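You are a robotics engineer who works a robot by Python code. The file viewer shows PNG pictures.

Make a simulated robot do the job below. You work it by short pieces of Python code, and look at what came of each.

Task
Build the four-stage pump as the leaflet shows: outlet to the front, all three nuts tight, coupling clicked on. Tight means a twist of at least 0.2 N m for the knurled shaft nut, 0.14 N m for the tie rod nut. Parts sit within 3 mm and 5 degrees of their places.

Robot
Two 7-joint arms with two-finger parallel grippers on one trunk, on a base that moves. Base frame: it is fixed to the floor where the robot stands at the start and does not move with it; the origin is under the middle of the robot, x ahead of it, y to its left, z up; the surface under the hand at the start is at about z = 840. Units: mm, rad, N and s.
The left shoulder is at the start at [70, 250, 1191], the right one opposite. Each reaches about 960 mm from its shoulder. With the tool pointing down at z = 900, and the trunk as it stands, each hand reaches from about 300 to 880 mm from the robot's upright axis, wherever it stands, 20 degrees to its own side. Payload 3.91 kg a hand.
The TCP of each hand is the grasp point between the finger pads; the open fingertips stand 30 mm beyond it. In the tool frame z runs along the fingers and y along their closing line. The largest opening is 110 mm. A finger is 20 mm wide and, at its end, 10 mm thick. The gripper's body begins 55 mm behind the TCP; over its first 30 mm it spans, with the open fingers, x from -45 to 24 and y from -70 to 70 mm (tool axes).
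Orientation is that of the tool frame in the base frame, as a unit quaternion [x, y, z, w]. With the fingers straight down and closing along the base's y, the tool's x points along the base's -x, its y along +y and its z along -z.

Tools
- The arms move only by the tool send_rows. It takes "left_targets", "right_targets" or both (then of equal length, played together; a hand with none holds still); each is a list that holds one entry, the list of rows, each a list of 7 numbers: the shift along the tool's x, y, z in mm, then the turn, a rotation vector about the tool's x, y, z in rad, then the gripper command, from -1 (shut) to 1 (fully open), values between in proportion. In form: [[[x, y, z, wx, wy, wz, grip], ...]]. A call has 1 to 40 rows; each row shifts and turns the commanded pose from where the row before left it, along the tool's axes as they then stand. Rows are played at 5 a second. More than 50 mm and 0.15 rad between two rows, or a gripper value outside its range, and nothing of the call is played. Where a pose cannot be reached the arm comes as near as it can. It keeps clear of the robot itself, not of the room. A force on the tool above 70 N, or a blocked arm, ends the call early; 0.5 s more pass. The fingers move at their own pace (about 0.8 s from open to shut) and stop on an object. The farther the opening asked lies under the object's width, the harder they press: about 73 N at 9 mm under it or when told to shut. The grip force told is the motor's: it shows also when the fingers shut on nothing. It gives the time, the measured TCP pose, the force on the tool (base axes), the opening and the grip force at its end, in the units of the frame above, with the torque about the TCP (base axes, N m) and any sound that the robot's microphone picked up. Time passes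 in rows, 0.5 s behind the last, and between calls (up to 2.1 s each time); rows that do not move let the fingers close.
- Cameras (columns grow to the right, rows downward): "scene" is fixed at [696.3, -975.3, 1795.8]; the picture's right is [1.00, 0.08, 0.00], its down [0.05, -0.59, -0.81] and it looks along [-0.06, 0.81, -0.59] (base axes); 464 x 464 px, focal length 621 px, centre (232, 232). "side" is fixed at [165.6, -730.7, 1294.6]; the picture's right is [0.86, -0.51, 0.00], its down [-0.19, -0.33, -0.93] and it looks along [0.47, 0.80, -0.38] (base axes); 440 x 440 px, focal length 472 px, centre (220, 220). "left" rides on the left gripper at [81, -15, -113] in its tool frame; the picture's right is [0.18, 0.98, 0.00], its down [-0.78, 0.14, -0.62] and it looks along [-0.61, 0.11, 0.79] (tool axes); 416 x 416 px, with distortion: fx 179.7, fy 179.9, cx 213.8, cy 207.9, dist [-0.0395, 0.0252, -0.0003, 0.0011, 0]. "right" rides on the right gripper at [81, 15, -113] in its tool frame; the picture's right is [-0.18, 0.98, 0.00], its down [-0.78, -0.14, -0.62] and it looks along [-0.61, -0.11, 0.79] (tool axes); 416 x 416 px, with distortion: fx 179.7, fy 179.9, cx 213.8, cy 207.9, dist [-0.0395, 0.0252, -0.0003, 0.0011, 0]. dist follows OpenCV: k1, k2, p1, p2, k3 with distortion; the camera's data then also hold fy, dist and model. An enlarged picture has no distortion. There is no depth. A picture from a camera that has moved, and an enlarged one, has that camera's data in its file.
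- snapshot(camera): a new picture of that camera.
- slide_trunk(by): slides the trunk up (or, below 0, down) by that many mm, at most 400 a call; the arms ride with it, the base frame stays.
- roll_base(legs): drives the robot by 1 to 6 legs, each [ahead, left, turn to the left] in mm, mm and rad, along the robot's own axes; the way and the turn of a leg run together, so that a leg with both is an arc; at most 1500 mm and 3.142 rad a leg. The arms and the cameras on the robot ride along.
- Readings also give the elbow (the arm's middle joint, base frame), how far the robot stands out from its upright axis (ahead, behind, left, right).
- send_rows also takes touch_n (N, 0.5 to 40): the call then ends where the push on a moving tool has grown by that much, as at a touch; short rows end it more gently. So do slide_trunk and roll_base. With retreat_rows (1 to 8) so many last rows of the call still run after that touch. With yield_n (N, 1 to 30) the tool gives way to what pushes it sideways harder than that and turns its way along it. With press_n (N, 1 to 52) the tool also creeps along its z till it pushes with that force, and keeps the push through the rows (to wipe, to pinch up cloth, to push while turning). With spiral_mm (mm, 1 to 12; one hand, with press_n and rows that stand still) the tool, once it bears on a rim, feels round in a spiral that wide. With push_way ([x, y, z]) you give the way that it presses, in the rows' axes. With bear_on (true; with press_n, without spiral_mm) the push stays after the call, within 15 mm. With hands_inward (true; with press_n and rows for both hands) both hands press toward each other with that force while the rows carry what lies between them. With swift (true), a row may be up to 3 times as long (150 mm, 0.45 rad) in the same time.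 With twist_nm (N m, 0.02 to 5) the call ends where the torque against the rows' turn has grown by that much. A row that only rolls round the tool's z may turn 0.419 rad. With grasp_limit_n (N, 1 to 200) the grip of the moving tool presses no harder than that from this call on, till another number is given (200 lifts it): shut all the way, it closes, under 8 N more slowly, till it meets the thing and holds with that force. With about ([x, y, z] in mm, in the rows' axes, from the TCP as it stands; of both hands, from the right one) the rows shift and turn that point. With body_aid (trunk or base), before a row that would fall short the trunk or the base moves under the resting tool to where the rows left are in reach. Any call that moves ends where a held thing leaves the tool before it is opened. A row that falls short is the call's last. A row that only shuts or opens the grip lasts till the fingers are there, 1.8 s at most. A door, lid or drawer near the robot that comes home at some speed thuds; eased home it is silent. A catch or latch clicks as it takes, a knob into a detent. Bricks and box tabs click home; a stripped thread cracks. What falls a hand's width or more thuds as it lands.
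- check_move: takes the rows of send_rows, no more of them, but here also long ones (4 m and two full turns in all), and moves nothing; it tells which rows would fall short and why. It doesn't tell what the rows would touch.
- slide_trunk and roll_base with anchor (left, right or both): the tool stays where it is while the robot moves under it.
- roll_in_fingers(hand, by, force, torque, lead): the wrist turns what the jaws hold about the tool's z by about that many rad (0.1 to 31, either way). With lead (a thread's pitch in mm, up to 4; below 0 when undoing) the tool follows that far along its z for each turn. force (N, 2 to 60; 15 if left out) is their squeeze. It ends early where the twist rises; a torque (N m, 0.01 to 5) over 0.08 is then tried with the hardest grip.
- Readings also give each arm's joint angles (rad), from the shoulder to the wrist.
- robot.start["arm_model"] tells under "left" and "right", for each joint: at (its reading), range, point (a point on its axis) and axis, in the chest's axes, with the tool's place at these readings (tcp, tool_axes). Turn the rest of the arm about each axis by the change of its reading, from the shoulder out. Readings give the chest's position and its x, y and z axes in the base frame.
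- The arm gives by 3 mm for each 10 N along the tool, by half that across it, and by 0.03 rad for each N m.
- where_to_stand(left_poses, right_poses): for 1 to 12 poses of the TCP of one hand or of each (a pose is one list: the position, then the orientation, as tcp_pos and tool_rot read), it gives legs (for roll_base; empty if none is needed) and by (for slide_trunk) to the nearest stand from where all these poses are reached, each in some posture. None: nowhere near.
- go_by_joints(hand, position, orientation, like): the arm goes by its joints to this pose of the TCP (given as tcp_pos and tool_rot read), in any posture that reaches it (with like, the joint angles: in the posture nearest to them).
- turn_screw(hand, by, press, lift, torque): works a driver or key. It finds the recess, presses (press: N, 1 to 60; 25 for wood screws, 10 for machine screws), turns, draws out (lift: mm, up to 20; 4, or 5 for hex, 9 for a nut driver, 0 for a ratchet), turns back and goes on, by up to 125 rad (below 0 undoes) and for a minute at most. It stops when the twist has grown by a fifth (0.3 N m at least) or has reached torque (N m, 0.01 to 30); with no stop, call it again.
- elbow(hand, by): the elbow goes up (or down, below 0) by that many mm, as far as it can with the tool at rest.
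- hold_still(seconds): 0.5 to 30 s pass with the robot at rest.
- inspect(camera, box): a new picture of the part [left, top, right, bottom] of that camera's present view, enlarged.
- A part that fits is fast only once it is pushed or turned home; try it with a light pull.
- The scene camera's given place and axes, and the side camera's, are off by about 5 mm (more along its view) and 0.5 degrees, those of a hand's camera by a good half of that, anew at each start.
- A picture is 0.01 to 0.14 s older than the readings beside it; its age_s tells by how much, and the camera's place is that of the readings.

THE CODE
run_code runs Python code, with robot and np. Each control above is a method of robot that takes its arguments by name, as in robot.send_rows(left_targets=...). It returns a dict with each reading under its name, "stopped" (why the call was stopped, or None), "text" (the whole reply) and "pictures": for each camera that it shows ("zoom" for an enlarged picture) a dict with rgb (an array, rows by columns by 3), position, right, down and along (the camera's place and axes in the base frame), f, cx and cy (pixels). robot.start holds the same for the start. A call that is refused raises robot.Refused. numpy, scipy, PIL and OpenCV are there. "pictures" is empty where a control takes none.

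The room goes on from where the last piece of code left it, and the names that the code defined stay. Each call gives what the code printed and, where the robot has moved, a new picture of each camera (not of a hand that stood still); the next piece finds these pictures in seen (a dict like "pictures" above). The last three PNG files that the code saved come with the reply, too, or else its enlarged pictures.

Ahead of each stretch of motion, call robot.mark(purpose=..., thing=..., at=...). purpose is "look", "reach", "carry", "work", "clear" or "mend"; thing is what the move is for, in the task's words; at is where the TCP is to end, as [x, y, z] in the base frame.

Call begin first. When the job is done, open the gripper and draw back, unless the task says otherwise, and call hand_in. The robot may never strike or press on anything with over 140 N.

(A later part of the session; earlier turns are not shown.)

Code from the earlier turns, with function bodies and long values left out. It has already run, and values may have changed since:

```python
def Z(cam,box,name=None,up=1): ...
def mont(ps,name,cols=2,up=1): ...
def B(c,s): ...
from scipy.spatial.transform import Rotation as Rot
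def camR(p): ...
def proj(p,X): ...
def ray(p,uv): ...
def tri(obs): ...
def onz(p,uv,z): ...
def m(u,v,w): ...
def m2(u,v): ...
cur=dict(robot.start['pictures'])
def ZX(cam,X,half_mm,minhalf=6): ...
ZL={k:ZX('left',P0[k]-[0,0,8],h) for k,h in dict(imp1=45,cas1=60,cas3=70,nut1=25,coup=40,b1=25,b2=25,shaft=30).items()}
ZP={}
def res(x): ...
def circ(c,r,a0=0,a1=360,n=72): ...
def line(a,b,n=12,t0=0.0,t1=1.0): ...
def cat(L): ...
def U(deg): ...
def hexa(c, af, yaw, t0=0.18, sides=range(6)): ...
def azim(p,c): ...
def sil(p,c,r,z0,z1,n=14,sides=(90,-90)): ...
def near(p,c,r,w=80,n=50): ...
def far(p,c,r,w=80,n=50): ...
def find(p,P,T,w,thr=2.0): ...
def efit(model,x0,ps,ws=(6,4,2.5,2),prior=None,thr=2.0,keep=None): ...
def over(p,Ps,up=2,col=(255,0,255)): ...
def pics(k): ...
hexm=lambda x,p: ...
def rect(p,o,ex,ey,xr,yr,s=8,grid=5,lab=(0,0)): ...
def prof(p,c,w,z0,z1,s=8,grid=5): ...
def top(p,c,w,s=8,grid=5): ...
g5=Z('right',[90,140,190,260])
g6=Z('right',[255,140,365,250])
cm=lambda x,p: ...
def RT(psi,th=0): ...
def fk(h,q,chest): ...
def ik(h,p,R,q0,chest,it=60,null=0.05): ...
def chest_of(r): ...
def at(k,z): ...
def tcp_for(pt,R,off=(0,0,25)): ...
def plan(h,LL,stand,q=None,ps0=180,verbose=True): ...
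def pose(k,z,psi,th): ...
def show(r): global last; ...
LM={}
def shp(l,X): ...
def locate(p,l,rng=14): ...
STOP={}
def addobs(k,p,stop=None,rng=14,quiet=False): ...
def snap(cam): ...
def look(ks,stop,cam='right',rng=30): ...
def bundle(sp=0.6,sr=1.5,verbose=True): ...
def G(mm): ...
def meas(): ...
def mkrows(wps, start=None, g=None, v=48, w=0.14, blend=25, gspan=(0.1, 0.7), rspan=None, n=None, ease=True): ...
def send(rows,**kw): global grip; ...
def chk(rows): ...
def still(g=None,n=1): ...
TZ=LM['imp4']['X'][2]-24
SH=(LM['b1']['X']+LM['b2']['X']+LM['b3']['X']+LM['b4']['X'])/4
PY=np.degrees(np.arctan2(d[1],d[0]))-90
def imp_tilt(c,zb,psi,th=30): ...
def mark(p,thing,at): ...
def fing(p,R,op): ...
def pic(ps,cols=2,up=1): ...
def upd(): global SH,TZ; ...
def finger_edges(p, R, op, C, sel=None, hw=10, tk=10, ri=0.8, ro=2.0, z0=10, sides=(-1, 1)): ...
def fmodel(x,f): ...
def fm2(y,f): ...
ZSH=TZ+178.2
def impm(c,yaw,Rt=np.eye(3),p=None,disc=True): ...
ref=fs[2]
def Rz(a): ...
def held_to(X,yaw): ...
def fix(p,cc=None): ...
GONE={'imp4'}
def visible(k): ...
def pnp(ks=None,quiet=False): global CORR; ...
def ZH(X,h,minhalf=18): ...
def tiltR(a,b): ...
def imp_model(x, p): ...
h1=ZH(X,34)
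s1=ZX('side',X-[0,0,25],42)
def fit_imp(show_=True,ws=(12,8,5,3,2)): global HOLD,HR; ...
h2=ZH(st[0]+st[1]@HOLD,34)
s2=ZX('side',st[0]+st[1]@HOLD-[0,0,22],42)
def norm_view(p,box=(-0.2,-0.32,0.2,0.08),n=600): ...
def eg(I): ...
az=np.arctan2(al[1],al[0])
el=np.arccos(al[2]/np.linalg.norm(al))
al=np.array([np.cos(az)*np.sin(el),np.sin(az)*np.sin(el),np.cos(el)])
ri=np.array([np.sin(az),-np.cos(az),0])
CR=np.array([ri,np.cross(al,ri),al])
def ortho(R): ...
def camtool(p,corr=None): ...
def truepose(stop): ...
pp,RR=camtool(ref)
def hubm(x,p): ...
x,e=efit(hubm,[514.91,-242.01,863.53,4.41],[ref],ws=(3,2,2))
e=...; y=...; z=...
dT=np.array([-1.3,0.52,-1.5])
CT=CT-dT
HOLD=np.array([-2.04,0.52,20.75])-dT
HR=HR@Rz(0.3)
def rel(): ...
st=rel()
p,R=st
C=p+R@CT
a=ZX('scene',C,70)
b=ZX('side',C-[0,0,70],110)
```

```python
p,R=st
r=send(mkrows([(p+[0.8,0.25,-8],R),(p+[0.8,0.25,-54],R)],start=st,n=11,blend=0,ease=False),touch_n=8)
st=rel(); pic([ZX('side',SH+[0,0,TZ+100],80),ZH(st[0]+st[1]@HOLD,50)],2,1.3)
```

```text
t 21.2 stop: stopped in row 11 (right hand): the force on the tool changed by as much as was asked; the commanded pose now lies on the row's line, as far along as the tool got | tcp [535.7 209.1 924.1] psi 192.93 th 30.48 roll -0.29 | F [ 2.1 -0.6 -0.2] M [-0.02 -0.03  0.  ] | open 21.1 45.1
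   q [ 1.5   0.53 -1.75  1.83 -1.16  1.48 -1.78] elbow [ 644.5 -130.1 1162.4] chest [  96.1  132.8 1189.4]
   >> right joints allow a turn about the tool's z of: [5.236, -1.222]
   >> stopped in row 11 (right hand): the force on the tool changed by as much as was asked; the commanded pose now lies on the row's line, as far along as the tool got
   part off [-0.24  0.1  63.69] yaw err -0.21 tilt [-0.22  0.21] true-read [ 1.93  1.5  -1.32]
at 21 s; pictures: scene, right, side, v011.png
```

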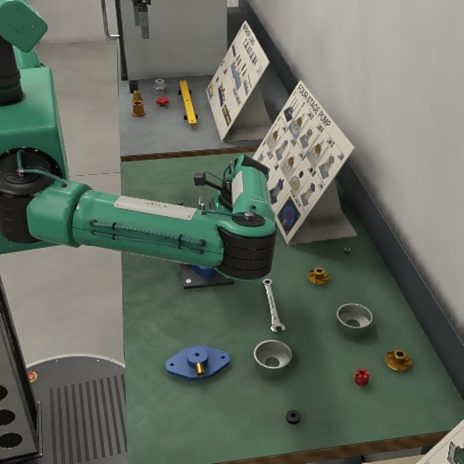

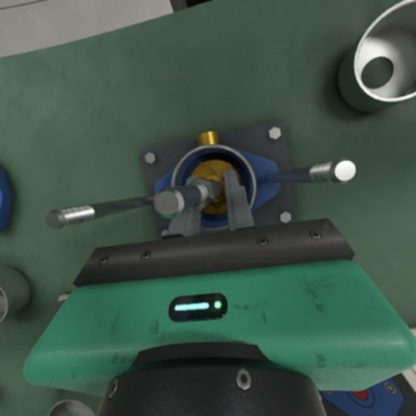

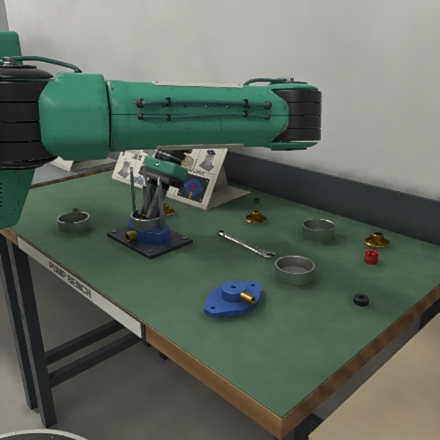

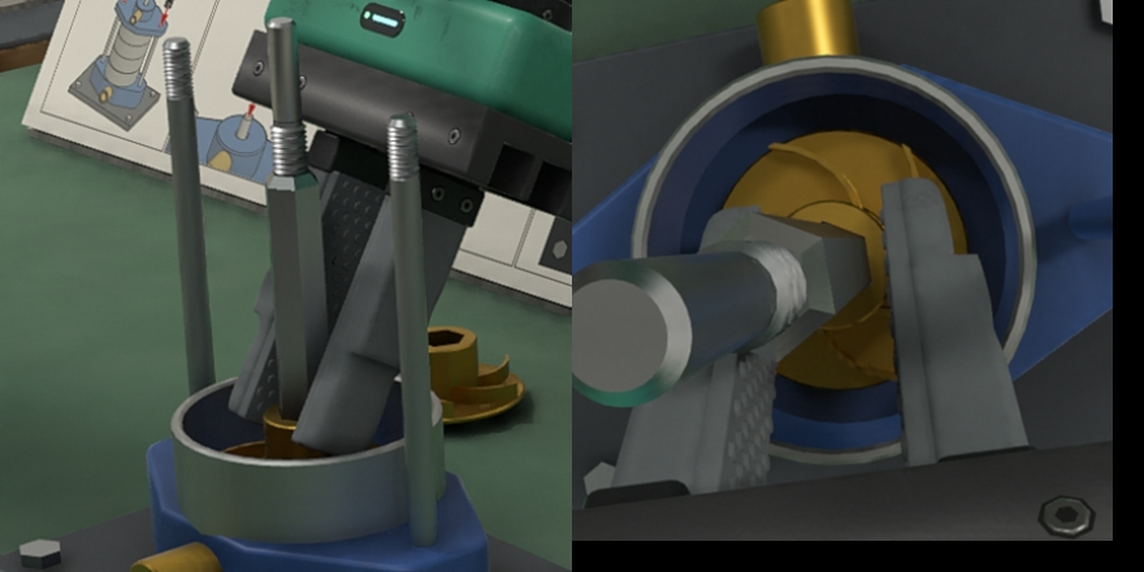

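```python
def cas_pose(c,zb,psi,th=60):
    R=RT(psi,th); return np.array([c[0],c[1],zb+19.5])-22*R[:,2],R
p,R=st
mark('clear','first impeller',p-110*R[:,2])
r=send(still(G(33)))
pg,Rg=cas_pose(LM['cas3']['X'],TZ,125)
rows=mkrows([(p-115*R[:,2],R),(p-115*R[:,2]+[70,-50,5],RT(185,34)),(pg+[0,0,75],Rg),(pg+[0,0,1],Rg)],start=st,g=G(100),gspan=(0.4,0.75),blend=35,v=42)
if 'every row' in chk(rows):
    mark('reach','first casing',pg)
    r=send(rows); st=pnp(); print(st[0]-pg)
```

```text
t 21.8 stop: None | tcp [535.2 209.2 924.4] psi 192.93 th 30.48 roll -0.29 | F [-0.8 -0.3  0.6] M [ 0.02 -0.01  0.05] | open 33.3 0.1
   q [ 1.5   0.53 -1.75  1.83 -1.16  1.48 -1.78] elbow [ 644.5 -130.1 1162.4] chest [  95.9  132.9 1189.5]
   >> right joints allow a turn about the tool's z of: [5.236, -1.222]
check: every row is in reach
t 26.4 stop: None | tcp [ 713.6 -114.2  872. ] psi 124.83 th 59.97 roll 0.25 | F [ 0.1 -0.1  0.6] M [-0.01 -0.01  0.  ] | open 100.6 0.1
   q [ 1.23  1.24 -1.72  1.35 -0.54  1.44 -2.06] elbow [ 502.7 -380.8 1141.5] chest [  95.9  130.3 1191.7]
   >> right joints allow a turn about the tool's z of: [5.236, -1.047]
pnp [('b2', 0.04), ('b3', 0.04), ('cas3', 0.01), ('hB', 0.02)] corr [ 0.4  -1.23 -0.74  0.89 -0.4  -1.06] true-read [ 0.62 -0.25 -1.32]
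[0.41 1.08 0.64]
at 26 s; pictures: scene, right, side, 239_zoom.png, 240_zoom.png, 241_zoom.png
```

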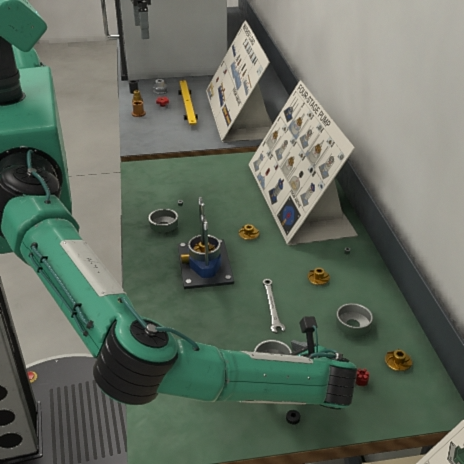

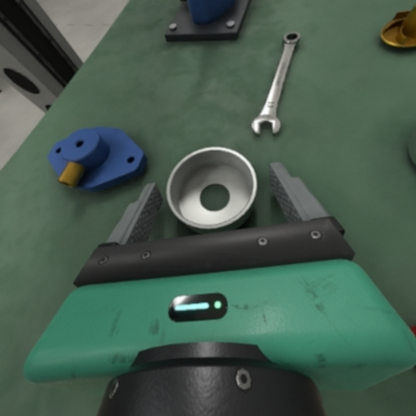

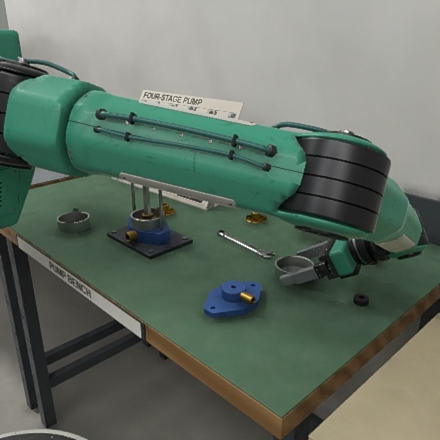

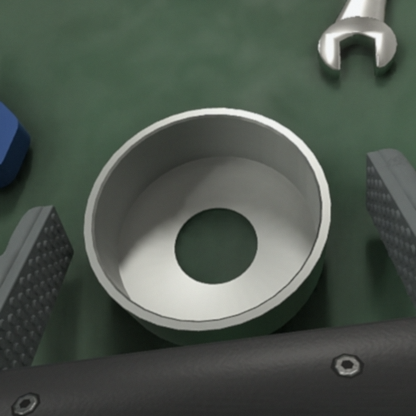

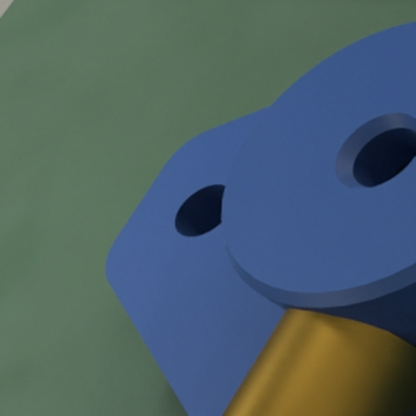

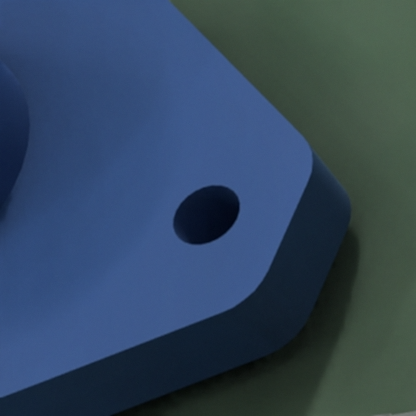

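```python
r=send(still(-1),grasp_limit_n=45); GONE.add('cas3')
st=pnp(); p,R=st
def casm(x,p): return cat([circ(x[:3],38.03,n=120),circ(x[:3]+[0,0,-26.05],14.97,n=50)])
hc=ZH(LM['cas3']['X']-[0,0,5],52)
x,e=efit(casm,LM['cas3']['X'],[hc],ws=(7,4,2,2)); print(x-LM['cas3']['X'],e)
HOLD=R.T@(x-p); psi=np.degrees(np.arctan2(R[0,1],-R[1,1])); HR=R.T@Rz(psi); print(HOLD,psi)
sc_=ZX('scene',SH+[0,0,TZ+60],48)
pic([over(hc,casm(x,hc)[0],1.5),over(sc_,np.r_[circ(SH+[0,0,TZ+63],11.4,n=40)[0],circ(SH+[0,0,TZ+63],38)[0]],1.5)],2)
```

```text
t 27.5 stop: None | tcp [ 713.4 -114.1  872.1] psi 124.89 th 59.80 roll 0.05 | F [ 0.  -0.5  0.1] M [-0.01 -0.03 -0.03] | open 74.3 29.2
   q [ 1.23  1.24 -1.72  1.35 -0.54  1.44 -2.05] elbow [ 507.  -380.4 1138.7] chest [  95.9  130.2 1191.7]
   >> right joints allow a turn about the tool's z of: [5.236, -1.047]
pnp [('b2', 0.01), ('b3', 0.01), ('hB', 0.0)] corr [ 0.21 -1.51  0.09 -0.66  1.7  -0.43] true-read [ 0.31 -0.26 -1.54]
[ 0.63  0.34 -0.04] 0.24
[ 6.29  0.08 17.09] 124.85501222849562
at 28 s; pictures: scene, right, side, v012.png
```

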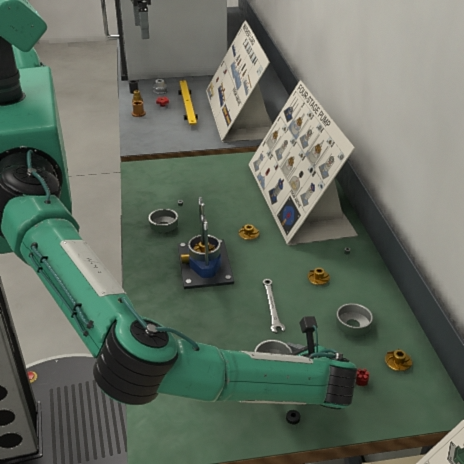

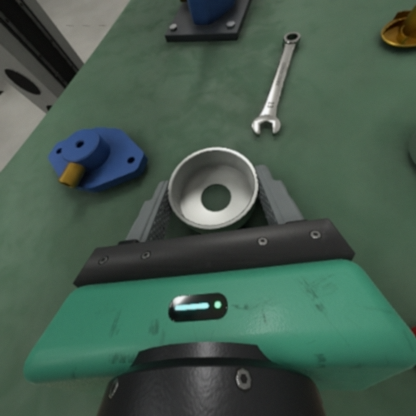

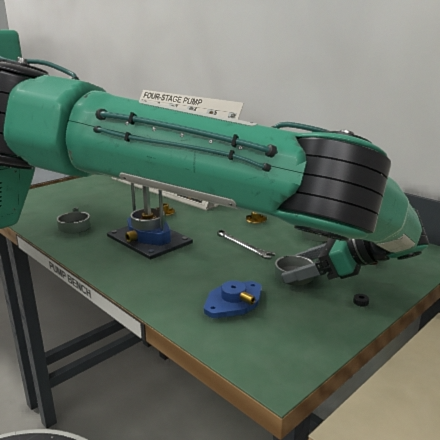

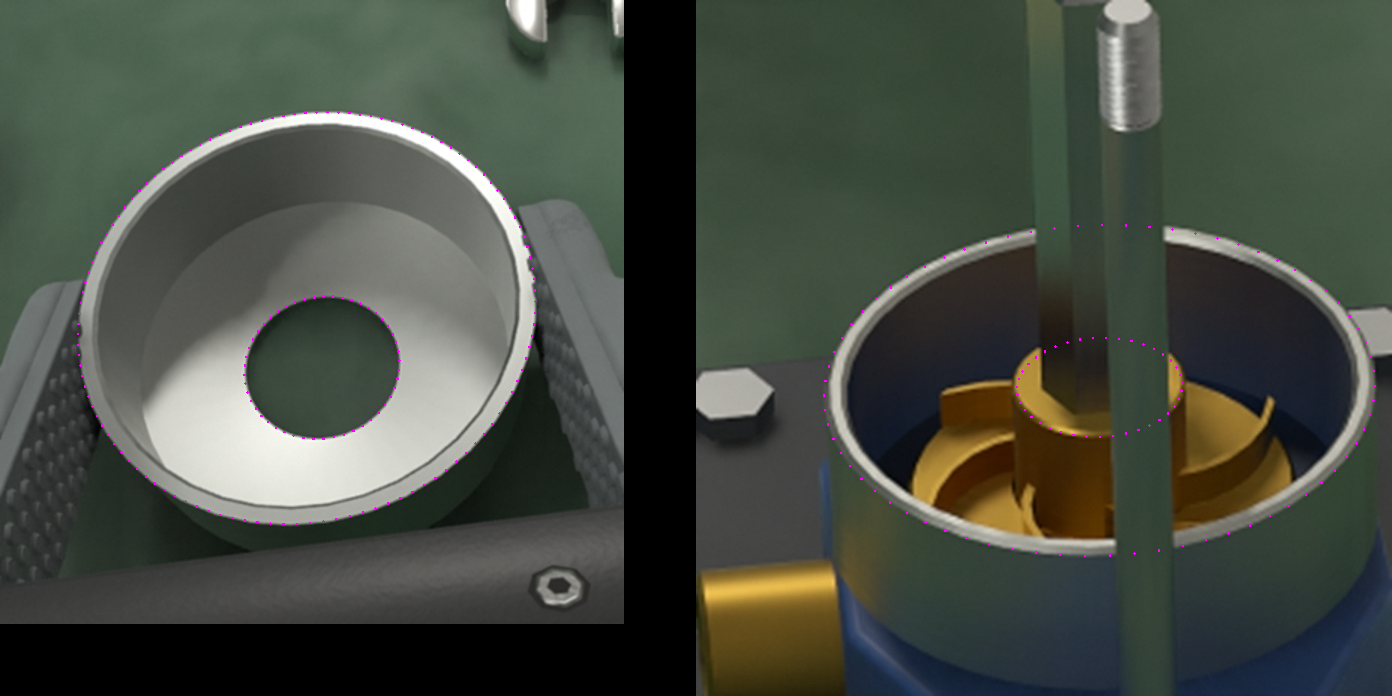

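```python
YAW=PY+120
pt,Rt=held_to(SH+[0,0,TZ+200],YAW)
mark('carry','first casing onto the pump',held_to(SH+[0,0,TZ+87],YAW)[0])
rows=mkrows([(p+[0,0,55],R),(pt+[50,-110,28],Rt),(pt+[0,0,32],Rt),(pt,Rt)],start=st,blend=30,v=42)
if 'every row' in chk(rows):
    r=send(rows); st=rel()
    X=st[0]+st[1]@HOLD; hc=ZH(X-[0,0,5],62); s1=ZX('side',X-[0,0,25],75)
    pic([over(hc,casm(X,hc)[0],1.5),over(s1,casm(X,s1)[0],1.4)],2)
```

```text
check: every row is in reach
t 31.4 stop: None | tcp [ 536.3  196.  1042. ] psi 133.97 th 59.88 roll 0.42 | F [-0.9  0.3 -2.1] M [-0.03 -0.03  0.  ] | open 74.5 42.9
   q [ 1.5   0.95 -1.63  2.05 -0.69  0.94 -1.27] elbow [ 588.2 -291.  1173.4] chest [  95.9  131.1 1190. ]
   >> right joints allow a turn about the tool's z of: [5.061, -1.92]
   part off [ -1.51   0.45 198.61] yaw err 0.29 tilt [ 0.2  -0.34] true-read [ 2.11 -0.47 -0.72]
at 31 s; pictures: scene, right, side, v013.png
```

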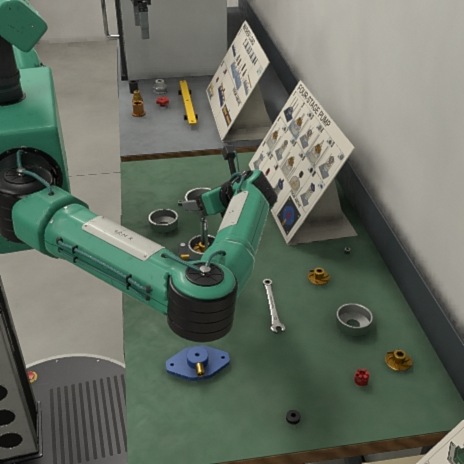

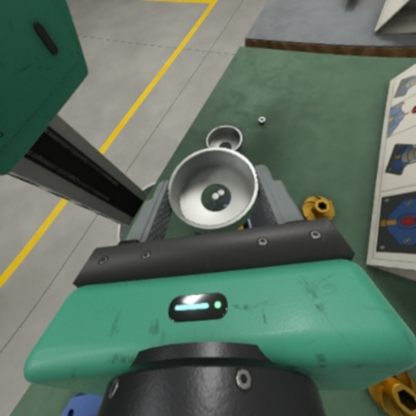

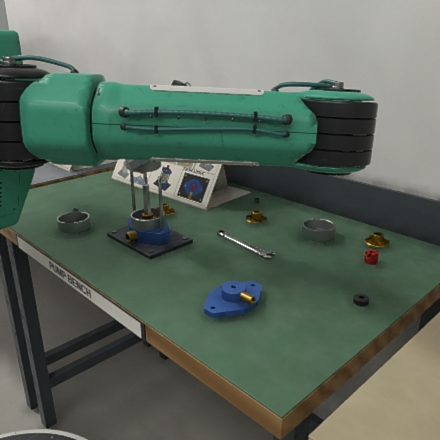

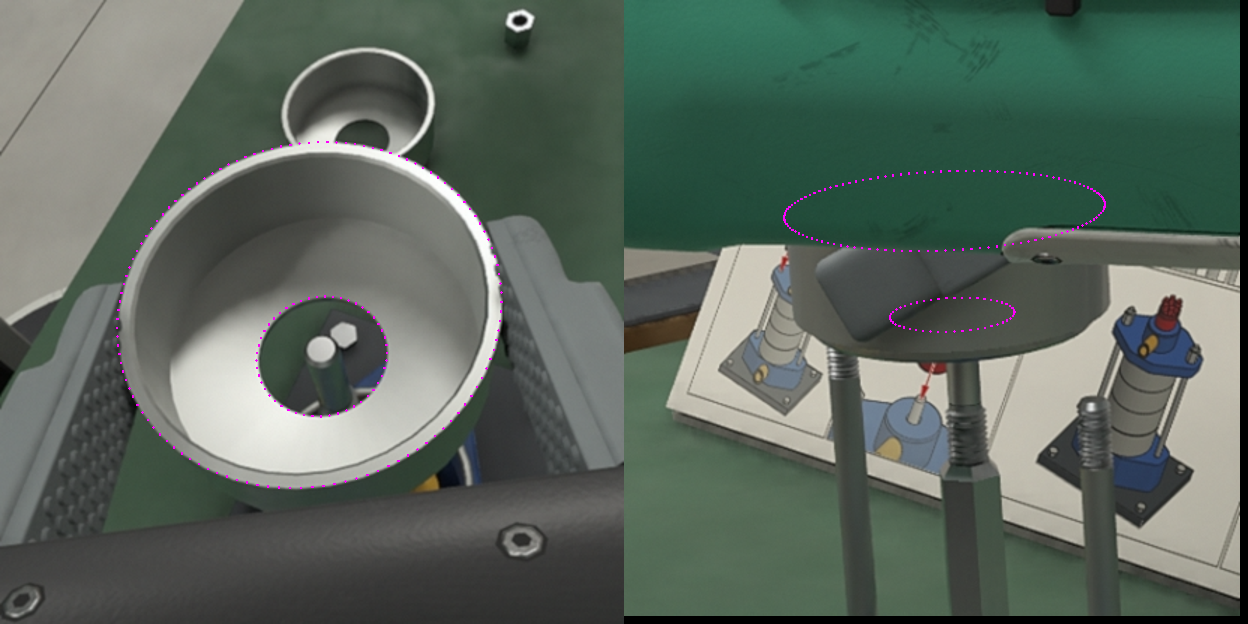

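```python
r=send(mkrows([held_to(SH+[0,0,TZ+188],YAW),held_to(SH+[0,0,TZ+96],YAW)],start=st,n=9,blend=0))
# add the tips of shaft and rods as landmarks
for k,X in (('shaft',SH+[0,0,ZSH]),('rodL',SH+52*U(PY+90)+[0,0,TZ+162.4]),('rodR',SH-52*U(PY+90)+[0,0,TZ+162.4])):
    ps=[ZP['scene','top']]+([dict(ZP['right','top'],corr=STOP['r0']),dict(ZP['right1','top'],corr=STOP['r1']),dict(ZL['shaft'],corr=STOP['l0']),h2] if k=='shaft' else [dict(ZP['right','cup'],corr=STOP['r0'])] if k=='rodR' else [dict(ZP['left','cup'],corr=STOP['l0'])])
    x,e=efit(cm,[*X,3],ps,ws=(3,2,2)); print(k,x[:3]-X,x[3],e)
st=pnp(); st=rel()
X=st[0]+st[1]@HOLD; hc=ZH(X+[0,0,15],72); s1=ZX('side',X-[0,0,15],62)
pic([over(hc,casm(X,hc)[0],1.5),over(s1,casm(X,s1)[0],1.4)],2)
```

```text
t 33.5 stop: None | tcp [538.4 192.5 940.5] psi 133.55 th 60.03 roll -0.17 | F [ 0.5  0.2 -2.7] M [-0.04 -0.02 -0.02] | open 74.5 42.5
   q [ 1.33  0.92 -1.69  1.97 -0.76  0.87 -1.43] elbow [ 585.1 -280.5 1126.9] chest [  96.   131.1 1190.2]
   >> right joints allow a turn about the tool's z of: [5.236, -1.745]
shaft [-0.03 -0.01  0.34] 3.00733410587831 0.21
rodL [-0.03  0.08  0.09] 2.9895241543136 0.03
rodR [0.04 0.03 0.03] 2.9930747116646232 0.02
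pnp [('imp1', 0.0), ('nut1', 0.01), ('cas1', 0.01)] corr [ 0.14 -1.5   0.08  0.4  -0.53 -0.61] true-read [ 1.32  0.42 -0.2 ]
   part off [-0.12 -2.07 97.71] yaw err -0.17 tilt [-0.04  0.29] true-read [ 1.33  0.42 -0.2 ]
at 34 s; pictures: scene, right, side, v014.png
```

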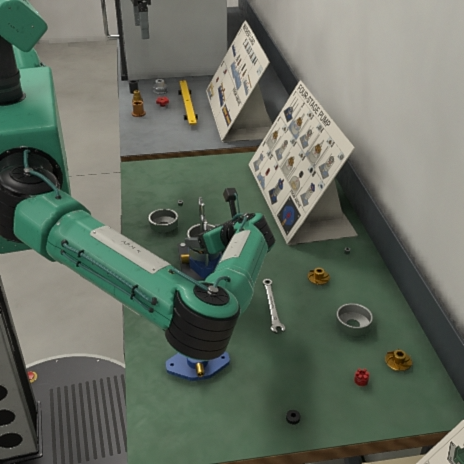

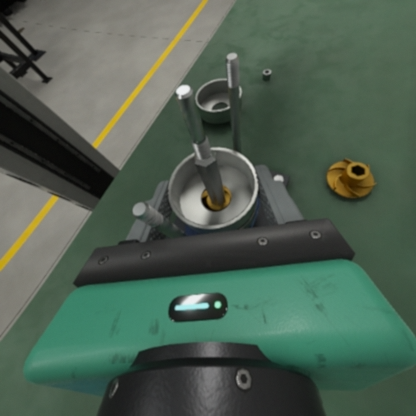

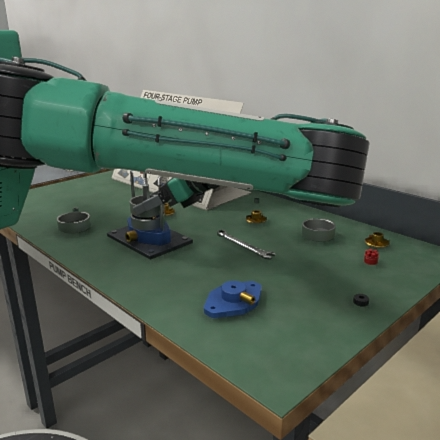

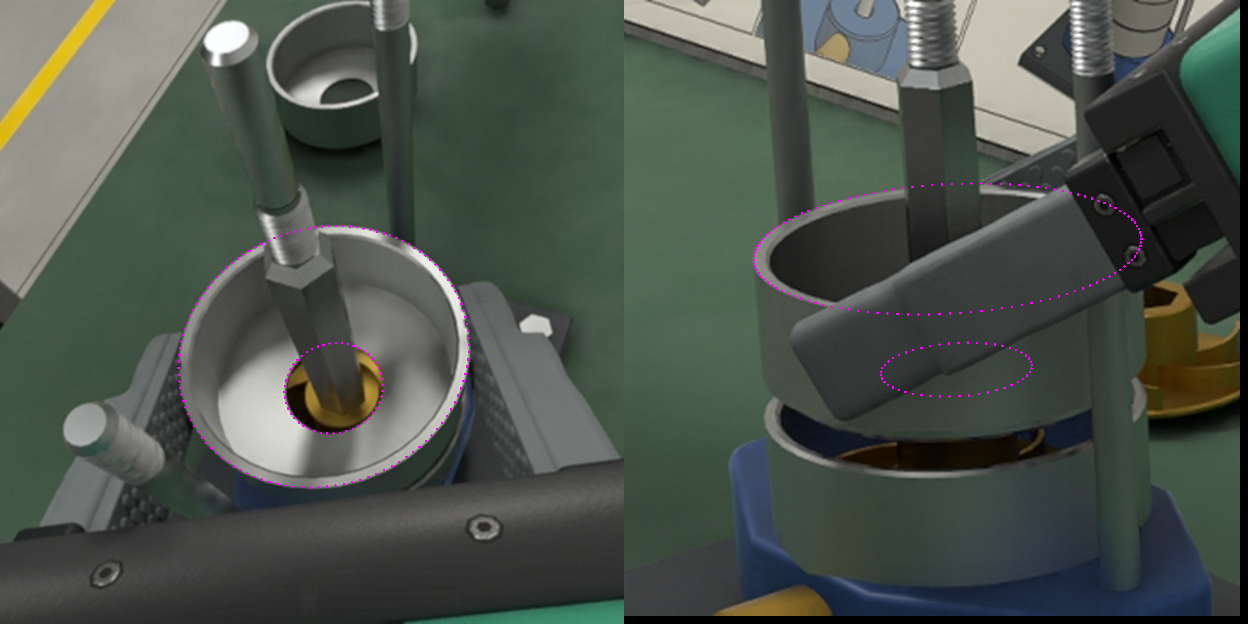

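```python
ZSH=TZ+178.5
LM['shaft']=dict(X=SH+[0,0,ZSH],shape=('circ',3.0)); LM['rodL']=dict(X=SH+52*U(PY+90)+[0,0.04,TZ+162.47],shape=('circ',3.0)); LM['rodR']=dict(X=SH-52*U(PY+90)+[0,0.04,TZ+162.47],shape=('circ',3.0))
_locate=locate
def locate(p,l,rng=14): 
    q=fix(p); mm=((l['X']-q['position'])@q['along'])/q['f']; return _locate(p,l,int(min(45,max(rng,3.2/mm))))
pnp(); st=rel()
r=send(mkrows([held_to(SH+[0,0,TZ+94],YAW),held_to(SH+[0,0,TZ+83],YAW)],start=st,n=6,blend=0,ease=False),touch_n=9)
st=rel()
X=st[0]+st[1]@HOLD; hc=ZH(X+[0,0,0],55); s1=ZX('side',X-[0,0,15],50)
pic([over(hc,casm(X,hc)[0],1.5),over(s1,circ(SH+[0,0,TZ+87],38)[0],1.4)],2)
```

```text
pnp [('imp1', 0.05), ('nut1', 0.03), ('cas1', 0.02), ('shaft', 0.03), ('rodL', 0.03), ('rodR', 0.05)] corr [-0.05 -1.55  0.18  0.38  0.15 -0.54] true-read [ 1.19  0.42 -0.26]
   part off [-0.26 -2.07 97.65] yaw err -0.18 tilt [-0.02  0.26] true-read [ 1.19  0.41 -0.26]
t 35.4 stop: stopped in row 6 (right hand): the force on the tool changed by as much as was asked; the commanded pose now lies on the row's line, as far along as the tool got | tcp [540.2 194.6 931.5] psi 133.90 th 60.23 roll -0.07 | F [-1.4  2.2 -0.7] M [0.07 0.06 0.03] | open 74.5 42.7
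   q [ 1.31  0.91 -1.69  1.96 -0.76  0.87 -1.44] elbow [ 587.9 -277.5 1119.6] chest [  95.5  131.2 1190.1]
   >> right joints allow a turn about the tool's z of: [5.236, -1.745]
   >> stopped in row 6 (right hand): the force on the tool changed by as much as was asked; the commanded pose now lies on the row's line, as far along as the tool got
   part off [ 0.48  0.03 88.08] yaw err 0.08 tilt [0.1  0.16] true-read [ 0.18  0.46 -0.84]
at 35 s; pictures: scene, right, side, v015.png
```

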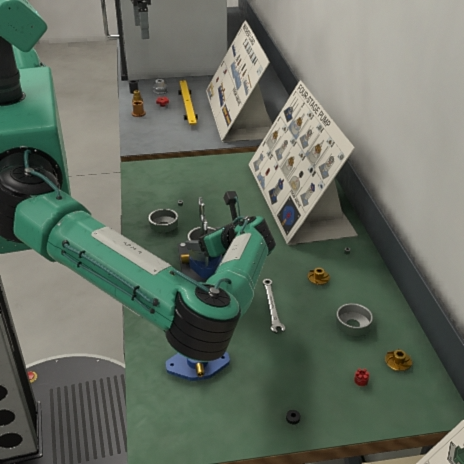

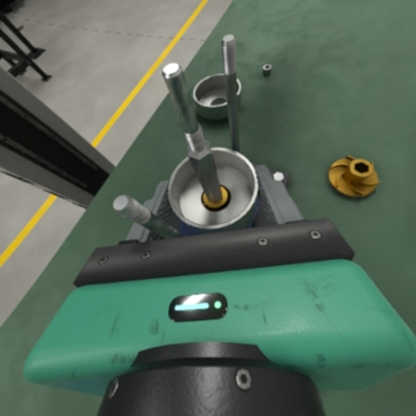

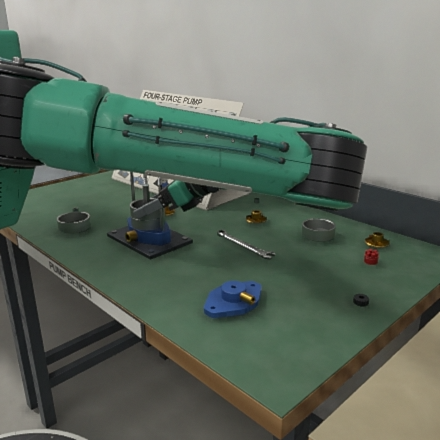

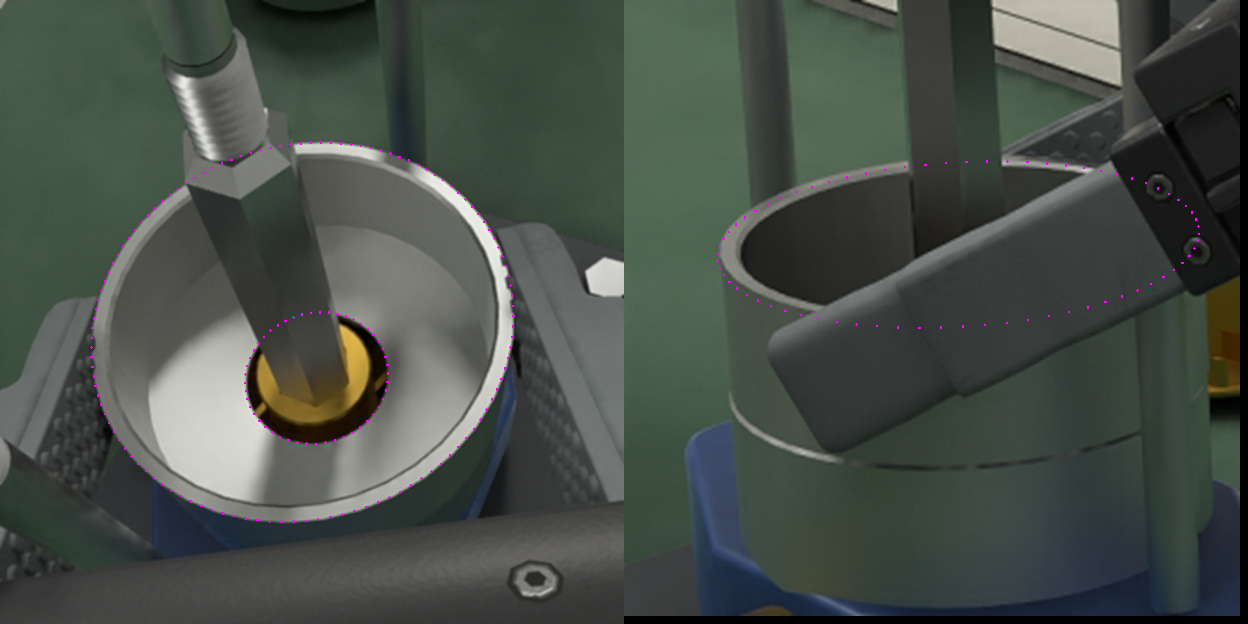

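```python
p,R=st
mark('clear','first casing',p-100*R[:,2])
r=send(still(G(90)))
pg,Rg=imp_tilt(LM['imp2']['X'],TZ,124.1)
rows=mkrows([(p-115*R[:,2],R),(pg+[0,0,80],Rg),(pg+[0,0,5],Rg)],start=st,g=G(42),gspan=(0.35,0.7),blend=35,v=42)
if 'every row' in chk(rows):
    mark('reach','second impeller',pg)
    r=send(rows); st=pnp(); print(st[0]-pg)
    a=[ZX(c,SH+[0,0,TZ+75],50) for c in('scene','side')]
    print(efit(cm,[*SH[:2],TZ+87,38],a[1:],ws=(3,2,2)),SH,TZ+87)
    pic([over(q,circ(SH+[0,0,TZ+87],38)[0],1.3) for q in a]+[over(q,fing(*st,42),1.3) for q in [ZH(LM['imp2']['X'],40)]],3)
```

```text
t 36.0 stop: None | tcp [540.4 193.5 931.1] psi 133.90 th 60.23 roll -0.07 | F [ 0.7 -1.1  0.2] M [ 0.   -0.04 -0.05] | open 90.4 0.1
   q [ 1.3   0.91 -1.69  1.95 -0.76  0.87 -1.45] elbow [ 585.8 -279.3 1122.6] chest [  95.8  131.1 1190.3]
   >> right joints allow a turn about the tool's z of: [5.236, -1.745]
check: every row is in reach
t 38.7 stop: None | tcp [809.8 169.6 889.4] psi 124.31 th 29.93 roll 0.06 | F [0.3 0.8 0. ] M [ 0.02 -0.03  0.  ] | open 42.3 0.1
   q [ 1.48  0.66 -1.78  1.23 -1.02  1.17 -1.42] elbow [ 629.3 -182.5 1155.6] chest [  96.4  131.6 1189.8]
   >> right joints allow a turn about the tool's z of: [4.712, -1.571]
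pnp [('imp2', 0.0), ('nut2', 0.0)] corr [ 1.83 -1.38 -0.69  0.38  0.36  0.88] true-read [ 2.   -0.28 -0.97]
[0.93 0.63 5.12]
(array([10274.68, 25452.2 , -8974.6 ,  1058.75]), 0.15) [527.52 208.05   0.  ] 926.5316346650887
at 39 s; pictures: scene, right, side, v016.png
```

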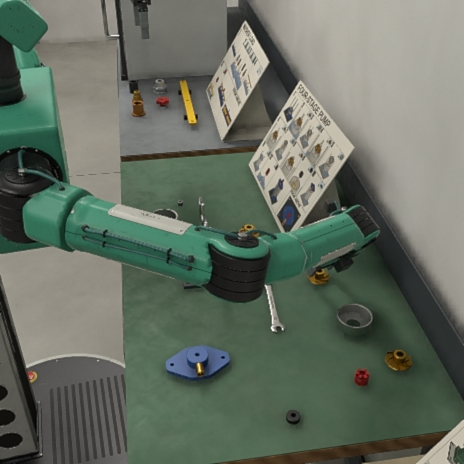

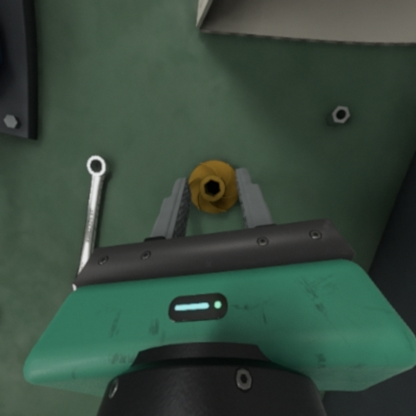

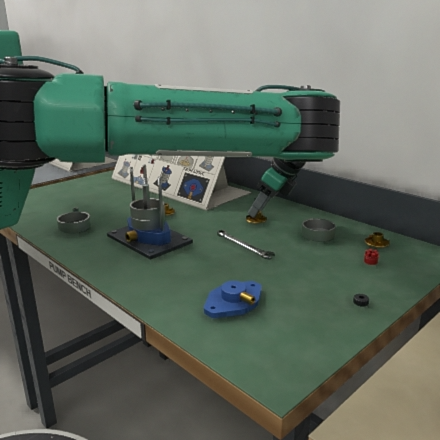

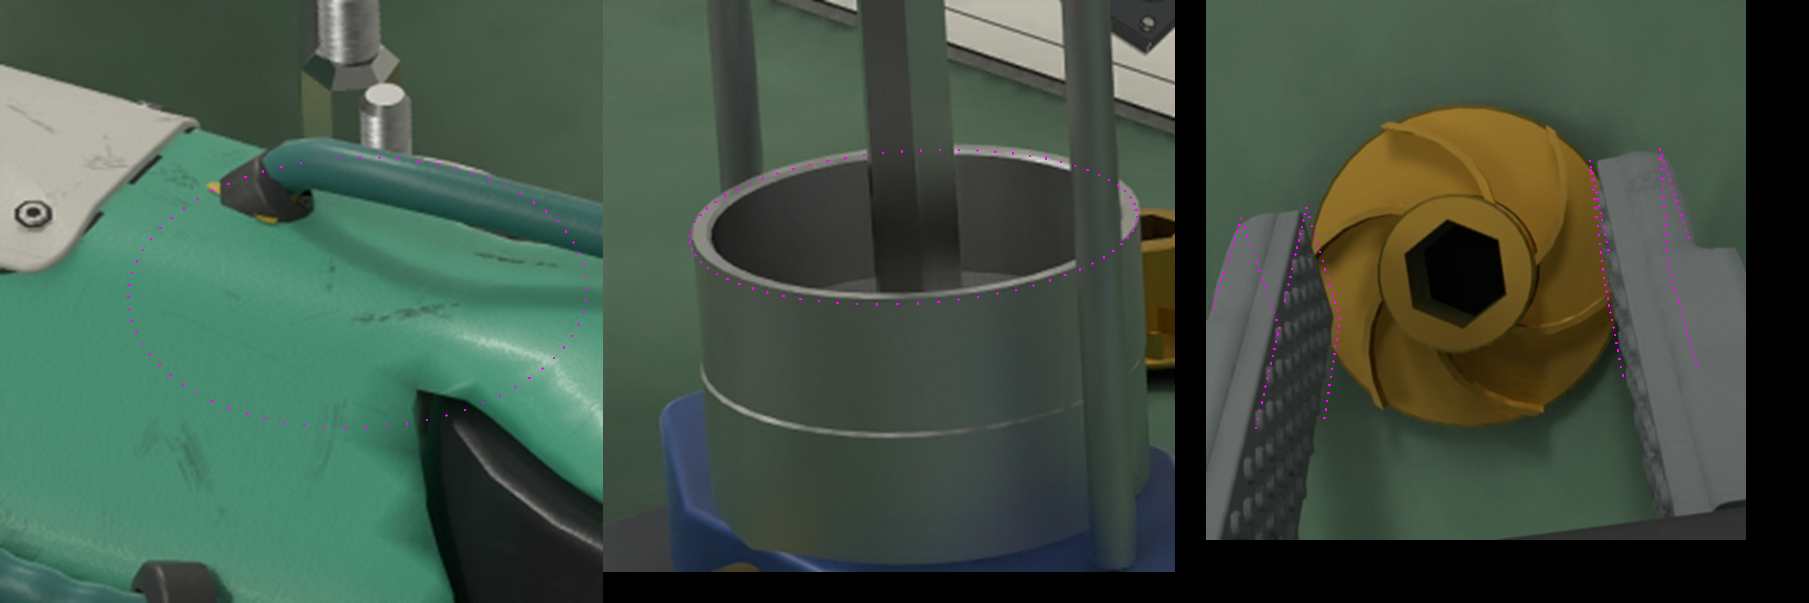

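```python
def rimfit(p,z):
    a_=azim(p,SH+[0,0,z]); x,e=efit(lambda x,p:circ(SH+[0,0,TZ+x[0]]+x[1]*U(a_+90),38.03,n=140),[z,0],[p],ws=(3,2,2)); print('rim height, side offset',x,e)
rimfit(a[1],87.5)
r=send(mkrows([(pg+[0,0,-0.3],Rg)],start=st,n=2)+still(-1),grasp_limit_n=45); GONE.add('imp2')
def grip_imp(k):
    global HOLD,HR
    st=pnp(); p,R=st; hh=ZH(LM[k]['X'],34)
    uv,e,fr,d=locate(hh,LM[k],30); q=fix(hh)
    x,e=efit(hubm,[*(LM[k]['X']+d[0]*q['right']+d[1]*q['down']),LM[k]['shape'][2]],[hh],ws=(7,4,2,2)); print(x[:3]-LM[k]['X'],x[3],e)
    HOLD=R.T@(x[:3]-p); HR=R.T@Rz(x[3]); print('hold',HOLD)
    pic([over(hh,hubm(x,hh)[0],1.3),over(ZX('side',LM[k]['X'],36),np.zeros((1,3)),1.3)],2); return st
st=grip_imp('imp2')
```

```text
rim height, side offset [88.06  0.41] 0.1
t 40.5 stop: None | tcp [809.3 167.1 884.7] psi 124.27 th 30.13 roll 0.20 | F [ 0.3  0.4 -0.4] M [ 0.02 -0.01 -0.03] | open 21.1 43.1
   q [ 1.47  0.67 -1.77  1.23 -1.02  1.16 -1.43] elbow [ 629.2 -181.6 1154.8] chest [  96.4  131.3 1189.7]
   >> right joints allow a turn about the tool's z of: [4.712, -1.571]
pnp [('nut2', 0.0)] corr [ 0.21 -0.68 -0.52  0.24  0.15 -0.1 ] true-read [ 0.75  0.57 -0.47]
[-1.11 -0.83 -1.17] 4.00109546920406 0.24
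hold [-1.62 -0.16 24.34]
at 41 s; pictures: scene, right, side, v017.png
```

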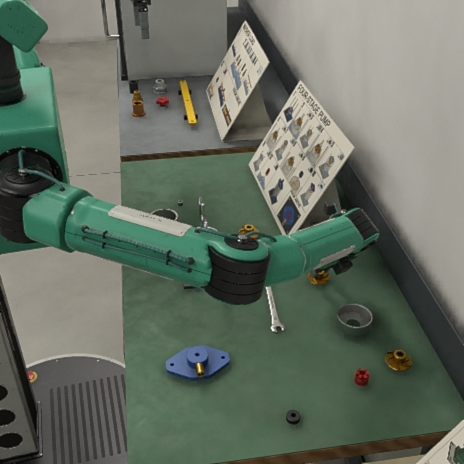

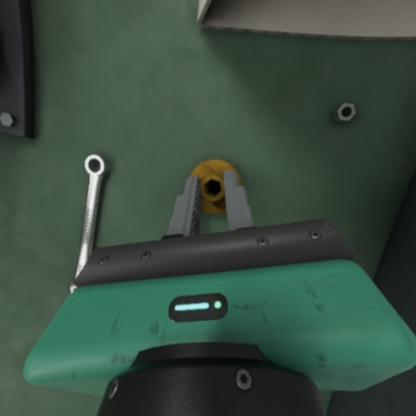

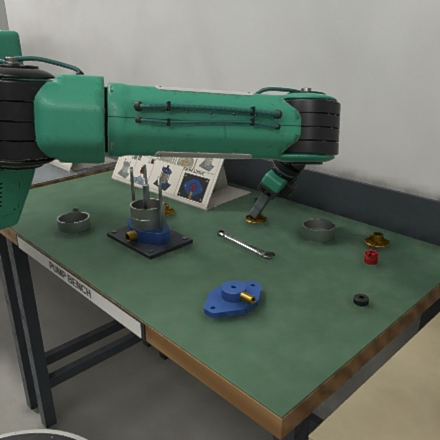

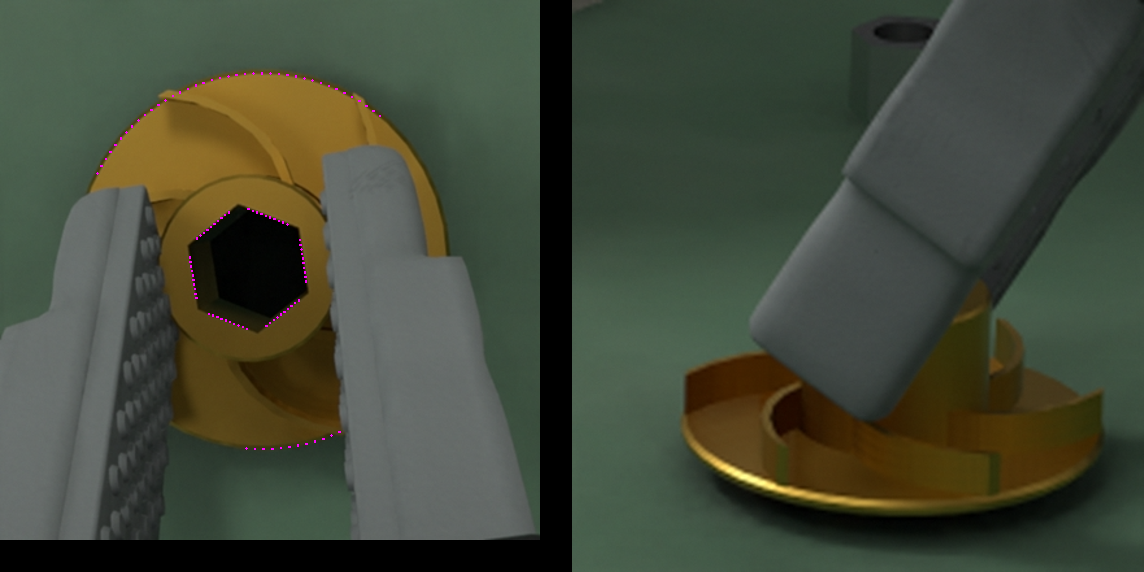

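```python
HOLD=HOLD+st[1].T@[0,0,0.8]
p,R=st; YAW=PY+60
pt,Rt=held_to(SH+[0,0,ZSH+24+7],YAW)
mark('carry','second impeller onto the shaft',held_to(SH+[0,0,TZ+88],YAW)[0])
rows=mkrows([(p+[0,0,60],R),(pt+[100,-20,20],Rz(-12)@Rt),(pt+[0,0,24],Rt),(pt,Rt)],start=st,blend=30,v=42)
if 'every row' in chk(rows):
    r=send(rows); st=rel()
    X=st[0]+st[1]@HOLD; hh=ZH(X,34); s1=ZX('side',X-[0,0,25],42)
    pic([over(hh,hubm(np.r_[X,PY],hh)[0],1.3),over(s1,imp_model(np.r_[X,PY,0,0],s1)[0],1.3)],2)
```

```text
check: every row is in reach
t 43.8 stop: None | tcp [ 535.9  211.3 1070.3] psi 193.74 th 30.14 roll -0.23 | F [ 0.3 -0.6 -1.6] M [-0.04  0.01  0.03] | open 21.1 43.4
   q [ 1.73  0.54 -1.65  1.85 -0.92  1.62 -1.72] elbow [ 637.8 -137.6 1244.6] chest [  96.3  133.  1189.9]
   >> right joints allow a turn about the tool's z of: [5.411, -1.396]
   part off [ -0.66   1.06 209.14] yaw err -0.11 tilt [-0.28 -0.1 ] true-read [ 1.42  0.6  -0.56]
at 44 s; pictures: scene, right, side, v018.png
```

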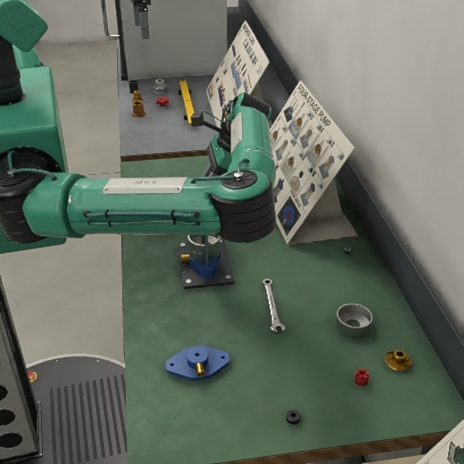

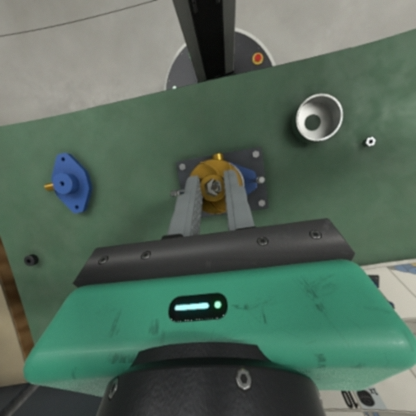

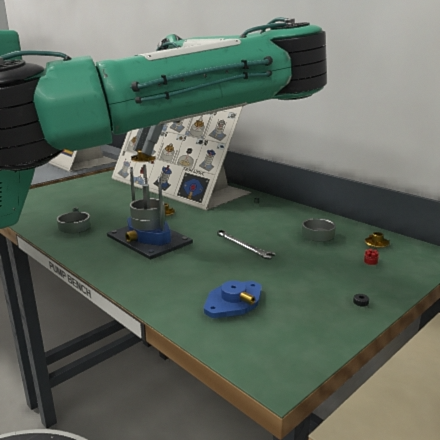

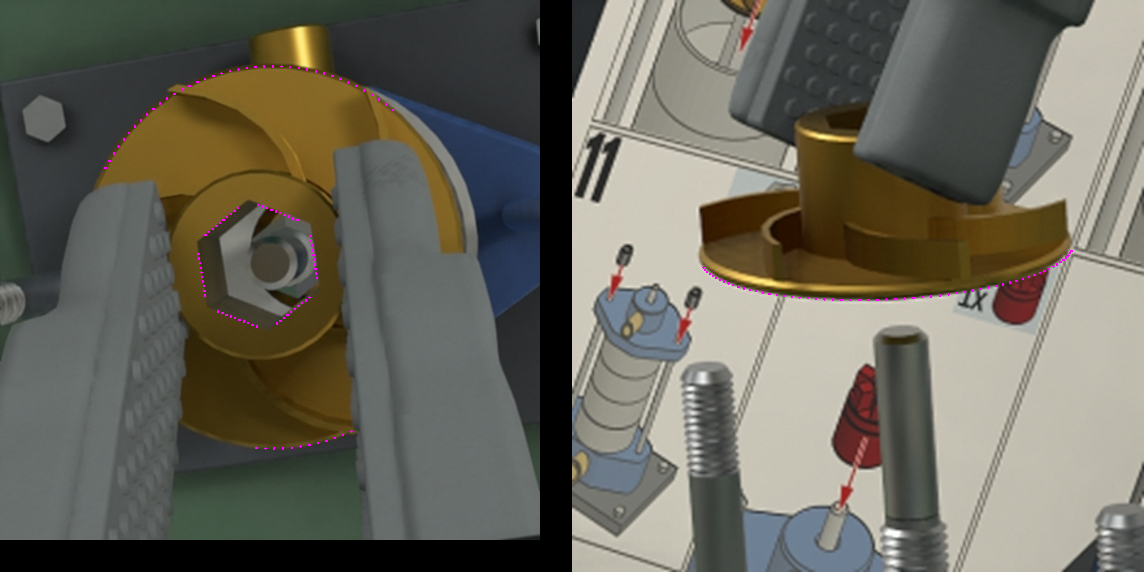

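```python
r=send(mkrows([held_to(SH+[0,0,TZ+203],YAW),held_to(SH+[0,0,TZ+83],YAW)],start=st,n=25,blend=0,ease=False),touch_n=12)
st=rel(); pic([ZX('side',SH+[0,0,TZ+110],70),ZH(st[0]+st[1]@HOLD,50)],2,1.3)
```

```text
t 49.8 stop: stopped in row 25 (right hand): the force on the tool changed by as much as was asked; the commanded pose now lies on the row's line, as far along as the tool got | tcp [537.3 211.  948.3] psi 193.73 th 29.98 roll 0.23 | F [ 2.1 -1.4 -0.6] M [-0.01 -0.15 -0.01] | open 21.1 43.4
   q [ 1.56  0.53 -1.76  1.84 -1.11  1.48 -1.79] elbow [ 642.9 -133.2 1186. ] chest [  96.3  132.7 1191.2]
   >> right joints allow a turn about the tool's z of: [5.236, -1.222]
   >> stopped in row 25 (right hand): the force on the tool changed by as much as was asked; the commanded pose now lies on the row's line, as far along as the tool got
   part off [-0.06  0.1  86.97] yaw err -0.10 tilt [ 0.1  -0.11] true-read [ 0.61 -0.19 -0.71]
at 50 s; pictures: scene, right, side, v019.png
```

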